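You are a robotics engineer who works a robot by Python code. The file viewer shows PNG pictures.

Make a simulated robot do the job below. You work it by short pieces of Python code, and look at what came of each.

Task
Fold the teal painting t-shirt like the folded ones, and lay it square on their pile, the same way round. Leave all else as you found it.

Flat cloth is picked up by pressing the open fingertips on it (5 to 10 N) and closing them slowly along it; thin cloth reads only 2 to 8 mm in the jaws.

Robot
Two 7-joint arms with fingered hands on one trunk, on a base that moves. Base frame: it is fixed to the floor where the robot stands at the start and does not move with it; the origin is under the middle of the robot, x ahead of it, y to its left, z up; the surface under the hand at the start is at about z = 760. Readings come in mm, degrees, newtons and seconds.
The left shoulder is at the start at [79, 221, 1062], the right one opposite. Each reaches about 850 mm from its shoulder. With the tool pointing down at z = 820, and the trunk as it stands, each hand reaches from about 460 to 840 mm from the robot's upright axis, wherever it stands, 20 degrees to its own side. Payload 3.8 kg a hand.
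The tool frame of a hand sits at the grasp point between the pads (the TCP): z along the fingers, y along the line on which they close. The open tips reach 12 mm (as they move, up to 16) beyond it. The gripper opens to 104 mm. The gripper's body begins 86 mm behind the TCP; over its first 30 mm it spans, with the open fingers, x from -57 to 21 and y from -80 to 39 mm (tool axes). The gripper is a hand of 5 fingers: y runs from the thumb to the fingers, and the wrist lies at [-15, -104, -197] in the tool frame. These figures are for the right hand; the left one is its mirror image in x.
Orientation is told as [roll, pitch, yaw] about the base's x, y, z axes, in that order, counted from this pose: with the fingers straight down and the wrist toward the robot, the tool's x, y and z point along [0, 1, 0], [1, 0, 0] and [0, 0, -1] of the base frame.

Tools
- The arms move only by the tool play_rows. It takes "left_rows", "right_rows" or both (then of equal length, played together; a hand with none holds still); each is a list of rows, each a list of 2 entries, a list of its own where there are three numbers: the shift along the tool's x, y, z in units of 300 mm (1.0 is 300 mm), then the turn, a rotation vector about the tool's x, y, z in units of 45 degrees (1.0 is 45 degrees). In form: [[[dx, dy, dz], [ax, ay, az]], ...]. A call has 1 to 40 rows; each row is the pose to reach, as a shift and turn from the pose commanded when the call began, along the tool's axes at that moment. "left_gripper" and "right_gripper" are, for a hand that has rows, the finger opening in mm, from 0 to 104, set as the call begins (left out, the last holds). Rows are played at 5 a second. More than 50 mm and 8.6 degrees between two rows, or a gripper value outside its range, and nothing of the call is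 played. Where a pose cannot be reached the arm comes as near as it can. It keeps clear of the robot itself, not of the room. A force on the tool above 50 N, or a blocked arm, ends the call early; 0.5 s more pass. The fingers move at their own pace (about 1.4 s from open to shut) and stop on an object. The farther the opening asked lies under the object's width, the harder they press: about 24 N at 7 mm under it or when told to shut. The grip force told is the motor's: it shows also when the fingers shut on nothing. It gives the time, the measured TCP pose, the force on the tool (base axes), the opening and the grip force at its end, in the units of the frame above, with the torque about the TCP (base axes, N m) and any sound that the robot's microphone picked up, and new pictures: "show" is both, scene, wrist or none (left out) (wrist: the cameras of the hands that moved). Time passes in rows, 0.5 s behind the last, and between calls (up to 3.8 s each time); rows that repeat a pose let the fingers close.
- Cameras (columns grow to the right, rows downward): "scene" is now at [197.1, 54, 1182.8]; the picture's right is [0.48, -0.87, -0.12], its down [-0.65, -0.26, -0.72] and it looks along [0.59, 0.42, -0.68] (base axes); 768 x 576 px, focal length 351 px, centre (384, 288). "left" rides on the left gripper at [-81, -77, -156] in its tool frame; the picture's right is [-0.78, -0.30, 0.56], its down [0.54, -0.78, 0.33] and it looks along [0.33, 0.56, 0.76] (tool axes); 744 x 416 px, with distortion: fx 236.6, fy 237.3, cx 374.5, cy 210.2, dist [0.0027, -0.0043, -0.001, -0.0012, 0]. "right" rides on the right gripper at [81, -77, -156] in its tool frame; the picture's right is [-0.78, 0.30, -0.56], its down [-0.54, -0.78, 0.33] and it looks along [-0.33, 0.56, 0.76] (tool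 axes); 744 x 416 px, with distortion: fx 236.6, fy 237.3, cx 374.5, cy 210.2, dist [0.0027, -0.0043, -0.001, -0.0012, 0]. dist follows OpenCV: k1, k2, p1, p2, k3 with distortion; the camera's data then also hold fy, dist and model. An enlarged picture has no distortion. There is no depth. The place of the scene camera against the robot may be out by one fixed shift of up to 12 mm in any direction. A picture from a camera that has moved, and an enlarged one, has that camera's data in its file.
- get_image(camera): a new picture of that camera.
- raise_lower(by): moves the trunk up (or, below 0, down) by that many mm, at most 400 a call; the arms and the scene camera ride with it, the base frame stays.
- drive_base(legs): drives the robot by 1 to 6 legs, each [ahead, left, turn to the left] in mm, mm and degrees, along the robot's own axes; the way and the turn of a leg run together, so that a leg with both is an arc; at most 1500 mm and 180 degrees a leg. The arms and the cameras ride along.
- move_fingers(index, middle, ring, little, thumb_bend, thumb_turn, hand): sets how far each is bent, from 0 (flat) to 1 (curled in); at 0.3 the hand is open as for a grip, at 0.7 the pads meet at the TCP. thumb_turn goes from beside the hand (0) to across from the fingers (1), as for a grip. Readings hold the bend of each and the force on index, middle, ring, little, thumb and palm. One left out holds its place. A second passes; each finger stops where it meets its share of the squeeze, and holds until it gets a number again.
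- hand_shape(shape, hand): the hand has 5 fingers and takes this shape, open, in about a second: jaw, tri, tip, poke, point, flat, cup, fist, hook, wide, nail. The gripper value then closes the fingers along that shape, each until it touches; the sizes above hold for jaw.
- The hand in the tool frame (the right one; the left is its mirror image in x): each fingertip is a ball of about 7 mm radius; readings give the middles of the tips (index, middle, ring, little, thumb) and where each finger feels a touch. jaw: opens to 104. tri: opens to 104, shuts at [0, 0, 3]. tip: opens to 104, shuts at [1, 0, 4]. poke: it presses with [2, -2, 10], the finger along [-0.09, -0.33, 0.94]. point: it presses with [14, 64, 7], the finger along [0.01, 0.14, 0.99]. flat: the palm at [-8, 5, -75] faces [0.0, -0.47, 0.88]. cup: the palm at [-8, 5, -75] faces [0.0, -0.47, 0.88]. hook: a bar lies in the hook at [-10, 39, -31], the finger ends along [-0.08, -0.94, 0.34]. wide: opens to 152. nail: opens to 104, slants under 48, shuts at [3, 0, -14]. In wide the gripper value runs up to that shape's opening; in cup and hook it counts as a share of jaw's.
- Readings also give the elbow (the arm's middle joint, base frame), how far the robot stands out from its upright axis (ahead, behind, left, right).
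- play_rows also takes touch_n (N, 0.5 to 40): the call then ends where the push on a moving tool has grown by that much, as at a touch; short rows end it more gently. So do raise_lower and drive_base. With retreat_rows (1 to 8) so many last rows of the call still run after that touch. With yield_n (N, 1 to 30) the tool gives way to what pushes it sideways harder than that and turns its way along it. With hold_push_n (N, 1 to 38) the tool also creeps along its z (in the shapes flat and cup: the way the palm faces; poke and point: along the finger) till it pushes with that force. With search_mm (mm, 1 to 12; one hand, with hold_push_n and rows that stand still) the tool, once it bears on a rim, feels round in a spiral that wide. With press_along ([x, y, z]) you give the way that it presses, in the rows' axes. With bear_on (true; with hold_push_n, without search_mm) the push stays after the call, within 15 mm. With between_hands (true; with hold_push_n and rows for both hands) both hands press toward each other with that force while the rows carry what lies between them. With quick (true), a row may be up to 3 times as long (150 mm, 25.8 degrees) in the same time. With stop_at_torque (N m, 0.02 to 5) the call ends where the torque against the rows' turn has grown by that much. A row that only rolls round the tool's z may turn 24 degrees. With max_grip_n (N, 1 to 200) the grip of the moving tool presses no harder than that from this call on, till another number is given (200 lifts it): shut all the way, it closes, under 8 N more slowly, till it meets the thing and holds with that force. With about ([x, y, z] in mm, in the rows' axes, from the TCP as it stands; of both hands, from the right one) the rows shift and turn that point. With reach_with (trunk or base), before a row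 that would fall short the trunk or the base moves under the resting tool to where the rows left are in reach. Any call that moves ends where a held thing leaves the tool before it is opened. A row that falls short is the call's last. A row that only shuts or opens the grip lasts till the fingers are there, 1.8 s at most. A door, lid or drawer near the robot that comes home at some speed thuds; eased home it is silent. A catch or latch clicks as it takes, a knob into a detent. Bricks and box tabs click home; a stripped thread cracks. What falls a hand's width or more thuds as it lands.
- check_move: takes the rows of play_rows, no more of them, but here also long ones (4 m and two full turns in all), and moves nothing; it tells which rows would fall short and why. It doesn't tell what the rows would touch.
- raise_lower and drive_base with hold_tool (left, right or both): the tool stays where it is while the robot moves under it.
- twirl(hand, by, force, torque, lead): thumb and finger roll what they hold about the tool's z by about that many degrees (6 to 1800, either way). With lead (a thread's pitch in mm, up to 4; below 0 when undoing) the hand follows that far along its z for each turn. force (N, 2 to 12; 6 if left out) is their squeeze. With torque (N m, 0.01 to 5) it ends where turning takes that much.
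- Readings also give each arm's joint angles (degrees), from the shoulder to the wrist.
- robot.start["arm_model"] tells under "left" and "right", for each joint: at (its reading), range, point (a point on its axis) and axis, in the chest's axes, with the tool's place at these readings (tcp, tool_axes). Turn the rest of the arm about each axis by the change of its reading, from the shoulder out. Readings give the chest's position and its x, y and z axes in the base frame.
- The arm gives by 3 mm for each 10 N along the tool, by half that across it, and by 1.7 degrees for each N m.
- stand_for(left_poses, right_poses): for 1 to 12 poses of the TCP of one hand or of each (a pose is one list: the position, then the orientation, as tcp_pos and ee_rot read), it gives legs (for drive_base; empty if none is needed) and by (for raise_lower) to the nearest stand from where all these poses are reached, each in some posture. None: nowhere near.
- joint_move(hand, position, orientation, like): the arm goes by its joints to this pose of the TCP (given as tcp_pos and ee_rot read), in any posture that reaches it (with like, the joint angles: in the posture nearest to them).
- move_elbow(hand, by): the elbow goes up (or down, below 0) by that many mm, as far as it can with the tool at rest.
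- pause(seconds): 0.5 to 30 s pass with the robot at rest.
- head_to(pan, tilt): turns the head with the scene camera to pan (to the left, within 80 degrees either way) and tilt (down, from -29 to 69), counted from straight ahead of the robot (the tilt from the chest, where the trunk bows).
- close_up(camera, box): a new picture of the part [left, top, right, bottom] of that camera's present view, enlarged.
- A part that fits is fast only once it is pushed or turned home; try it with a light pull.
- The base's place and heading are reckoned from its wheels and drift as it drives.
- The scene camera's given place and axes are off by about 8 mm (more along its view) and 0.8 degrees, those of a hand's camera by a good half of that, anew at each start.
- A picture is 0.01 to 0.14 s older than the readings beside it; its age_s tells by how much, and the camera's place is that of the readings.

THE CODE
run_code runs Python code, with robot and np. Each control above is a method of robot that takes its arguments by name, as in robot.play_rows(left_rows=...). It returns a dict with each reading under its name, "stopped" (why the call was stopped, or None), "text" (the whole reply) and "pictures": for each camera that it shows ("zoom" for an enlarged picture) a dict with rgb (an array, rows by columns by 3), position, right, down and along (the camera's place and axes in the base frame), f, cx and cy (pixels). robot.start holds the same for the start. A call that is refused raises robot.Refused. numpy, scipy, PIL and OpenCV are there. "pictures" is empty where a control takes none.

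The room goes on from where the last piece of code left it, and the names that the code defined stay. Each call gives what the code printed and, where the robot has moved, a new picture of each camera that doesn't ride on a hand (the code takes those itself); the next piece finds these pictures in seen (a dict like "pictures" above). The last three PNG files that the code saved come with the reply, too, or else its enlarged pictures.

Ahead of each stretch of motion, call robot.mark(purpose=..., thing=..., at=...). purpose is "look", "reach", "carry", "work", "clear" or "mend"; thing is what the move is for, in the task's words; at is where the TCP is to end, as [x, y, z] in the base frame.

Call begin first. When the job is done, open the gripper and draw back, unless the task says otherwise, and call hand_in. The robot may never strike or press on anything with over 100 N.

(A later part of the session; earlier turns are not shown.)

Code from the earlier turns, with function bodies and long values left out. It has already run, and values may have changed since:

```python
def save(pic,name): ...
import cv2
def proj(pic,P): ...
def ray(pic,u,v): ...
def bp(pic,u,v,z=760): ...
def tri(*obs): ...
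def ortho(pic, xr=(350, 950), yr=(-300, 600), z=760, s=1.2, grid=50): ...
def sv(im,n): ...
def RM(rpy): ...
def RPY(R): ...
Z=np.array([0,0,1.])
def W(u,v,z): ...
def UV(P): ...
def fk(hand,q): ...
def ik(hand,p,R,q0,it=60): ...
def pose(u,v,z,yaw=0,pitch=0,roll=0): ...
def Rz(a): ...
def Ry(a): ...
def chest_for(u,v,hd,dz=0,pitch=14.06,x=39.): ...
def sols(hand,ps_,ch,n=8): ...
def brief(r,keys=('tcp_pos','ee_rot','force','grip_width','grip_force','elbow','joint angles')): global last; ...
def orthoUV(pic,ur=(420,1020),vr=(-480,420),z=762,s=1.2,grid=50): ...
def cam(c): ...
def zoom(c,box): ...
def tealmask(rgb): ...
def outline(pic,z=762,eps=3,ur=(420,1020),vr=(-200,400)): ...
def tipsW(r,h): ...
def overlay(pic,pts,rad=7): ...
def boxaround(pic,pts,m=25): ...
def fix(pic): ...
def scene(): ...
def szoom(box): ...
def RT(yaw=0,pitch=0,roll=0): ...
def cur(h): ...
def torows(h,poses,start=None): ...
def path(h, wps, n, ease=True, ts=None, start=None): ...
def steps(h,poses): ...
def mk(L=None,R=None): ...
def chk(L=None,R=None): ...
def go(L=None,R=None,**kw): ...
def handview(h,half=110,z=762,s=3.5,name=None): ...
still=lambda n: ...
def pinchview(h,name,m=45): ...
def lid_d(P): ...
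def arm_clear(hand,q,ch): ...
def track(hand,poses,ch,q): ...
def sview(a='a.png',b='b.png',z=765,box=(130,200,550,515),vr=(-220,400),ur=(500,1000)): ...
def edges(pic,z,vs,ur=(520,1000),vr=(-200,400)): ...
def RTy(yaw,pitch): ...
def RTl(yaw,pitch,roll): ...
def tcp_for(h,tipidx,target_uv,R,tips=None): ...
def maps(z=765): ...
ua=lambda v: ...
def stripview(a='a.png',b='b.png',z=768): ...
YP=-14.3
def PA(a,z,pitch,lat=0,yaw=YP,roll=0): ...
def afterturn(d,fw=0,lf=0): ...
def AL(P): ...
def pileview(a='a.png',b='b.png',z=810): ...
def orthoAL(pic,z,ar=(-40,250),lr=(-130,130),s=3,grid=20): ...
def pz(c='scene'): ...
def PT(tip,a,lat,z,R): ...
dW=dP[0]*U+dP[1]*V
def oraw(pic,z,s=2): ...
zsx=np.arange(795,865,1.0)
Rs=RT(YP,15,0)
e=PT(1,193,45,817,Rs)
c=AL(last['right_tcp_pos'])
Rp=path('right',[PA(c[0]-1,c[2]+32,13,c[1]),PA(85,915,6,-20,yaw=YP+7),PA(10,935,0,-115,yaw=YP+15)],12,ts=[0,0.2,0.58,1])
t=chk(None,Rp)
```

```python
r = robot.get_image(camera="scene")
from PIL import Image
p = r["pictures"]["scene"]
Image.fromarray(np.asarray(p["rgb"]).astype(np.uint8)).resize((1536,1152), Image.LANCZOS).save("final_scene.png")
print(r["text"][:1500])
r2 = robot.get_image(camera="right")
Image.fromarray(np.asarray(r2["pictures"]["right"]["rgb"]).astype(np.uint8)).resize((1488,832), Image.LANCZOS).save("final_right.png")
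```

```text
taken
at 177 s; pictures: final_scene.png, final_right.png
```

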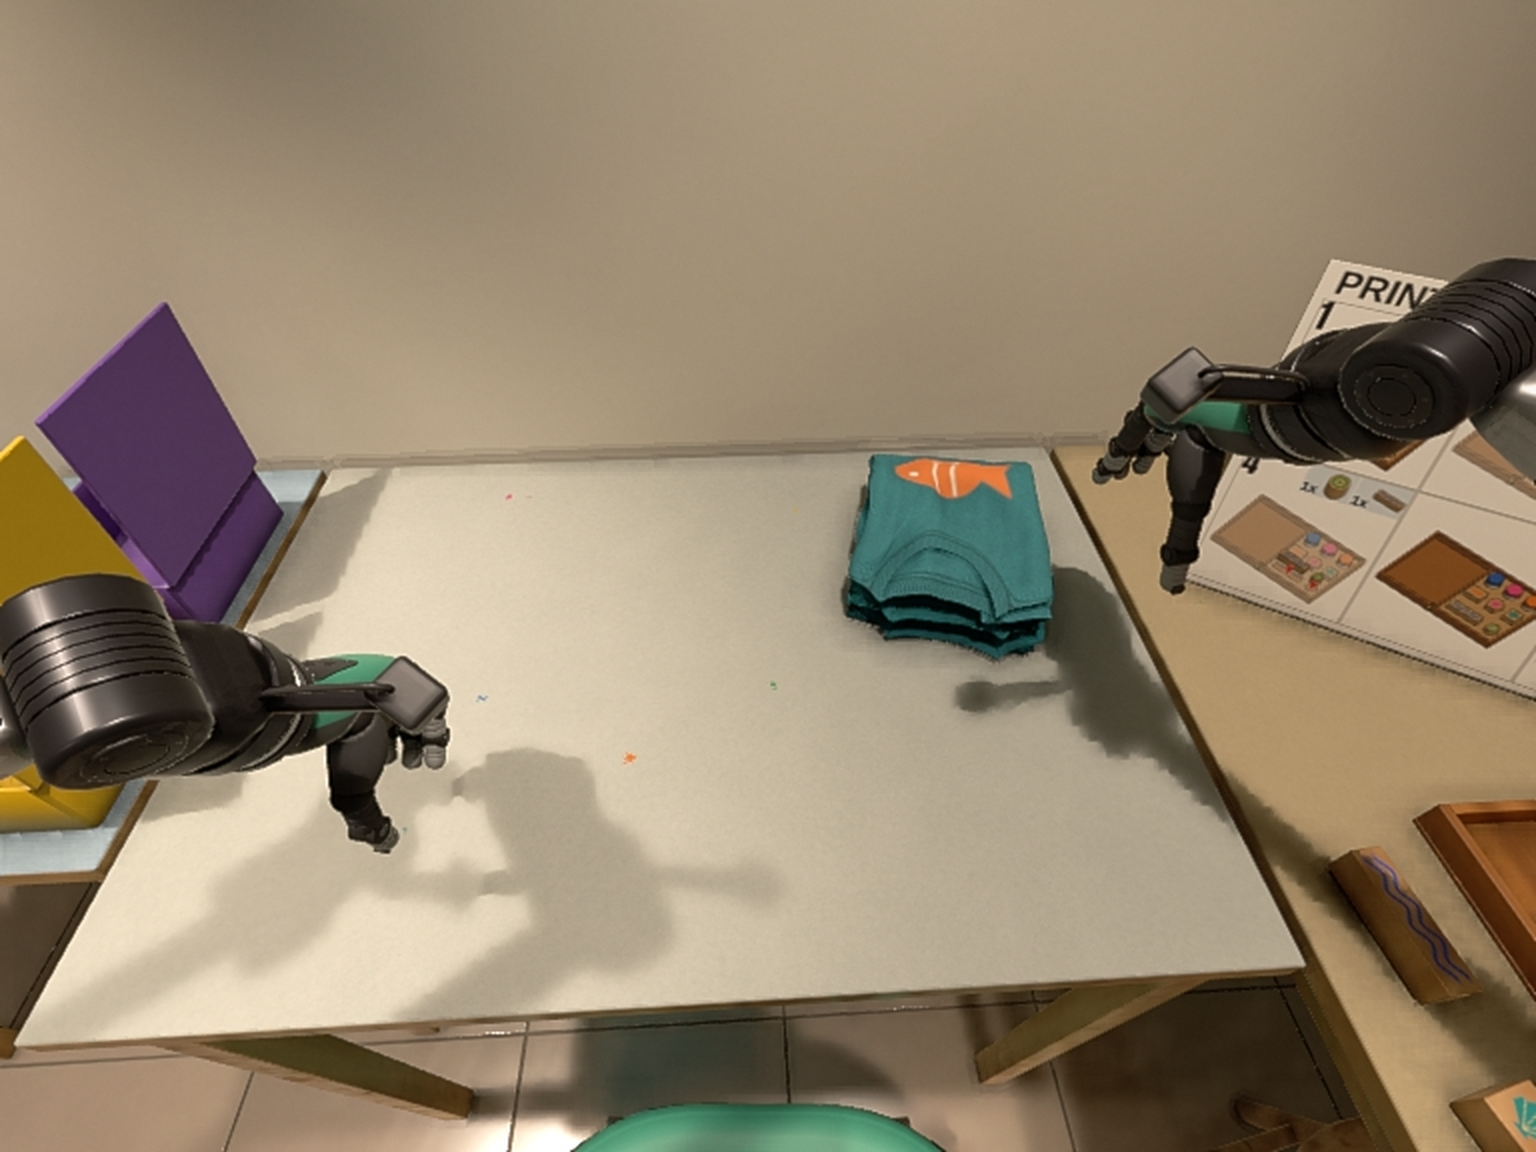

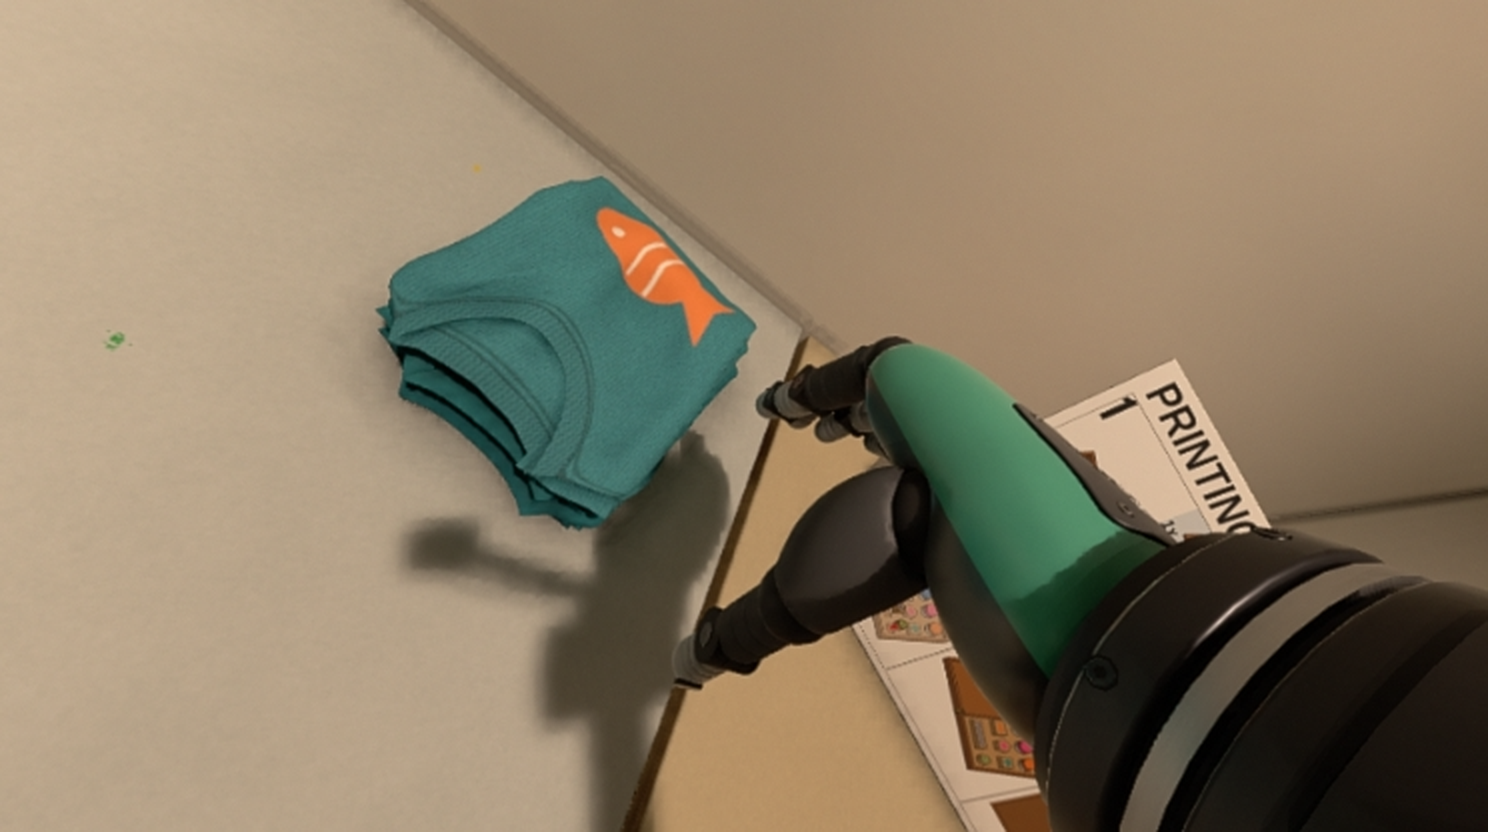

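Request:
hand_in()

```text
Handed in.
```

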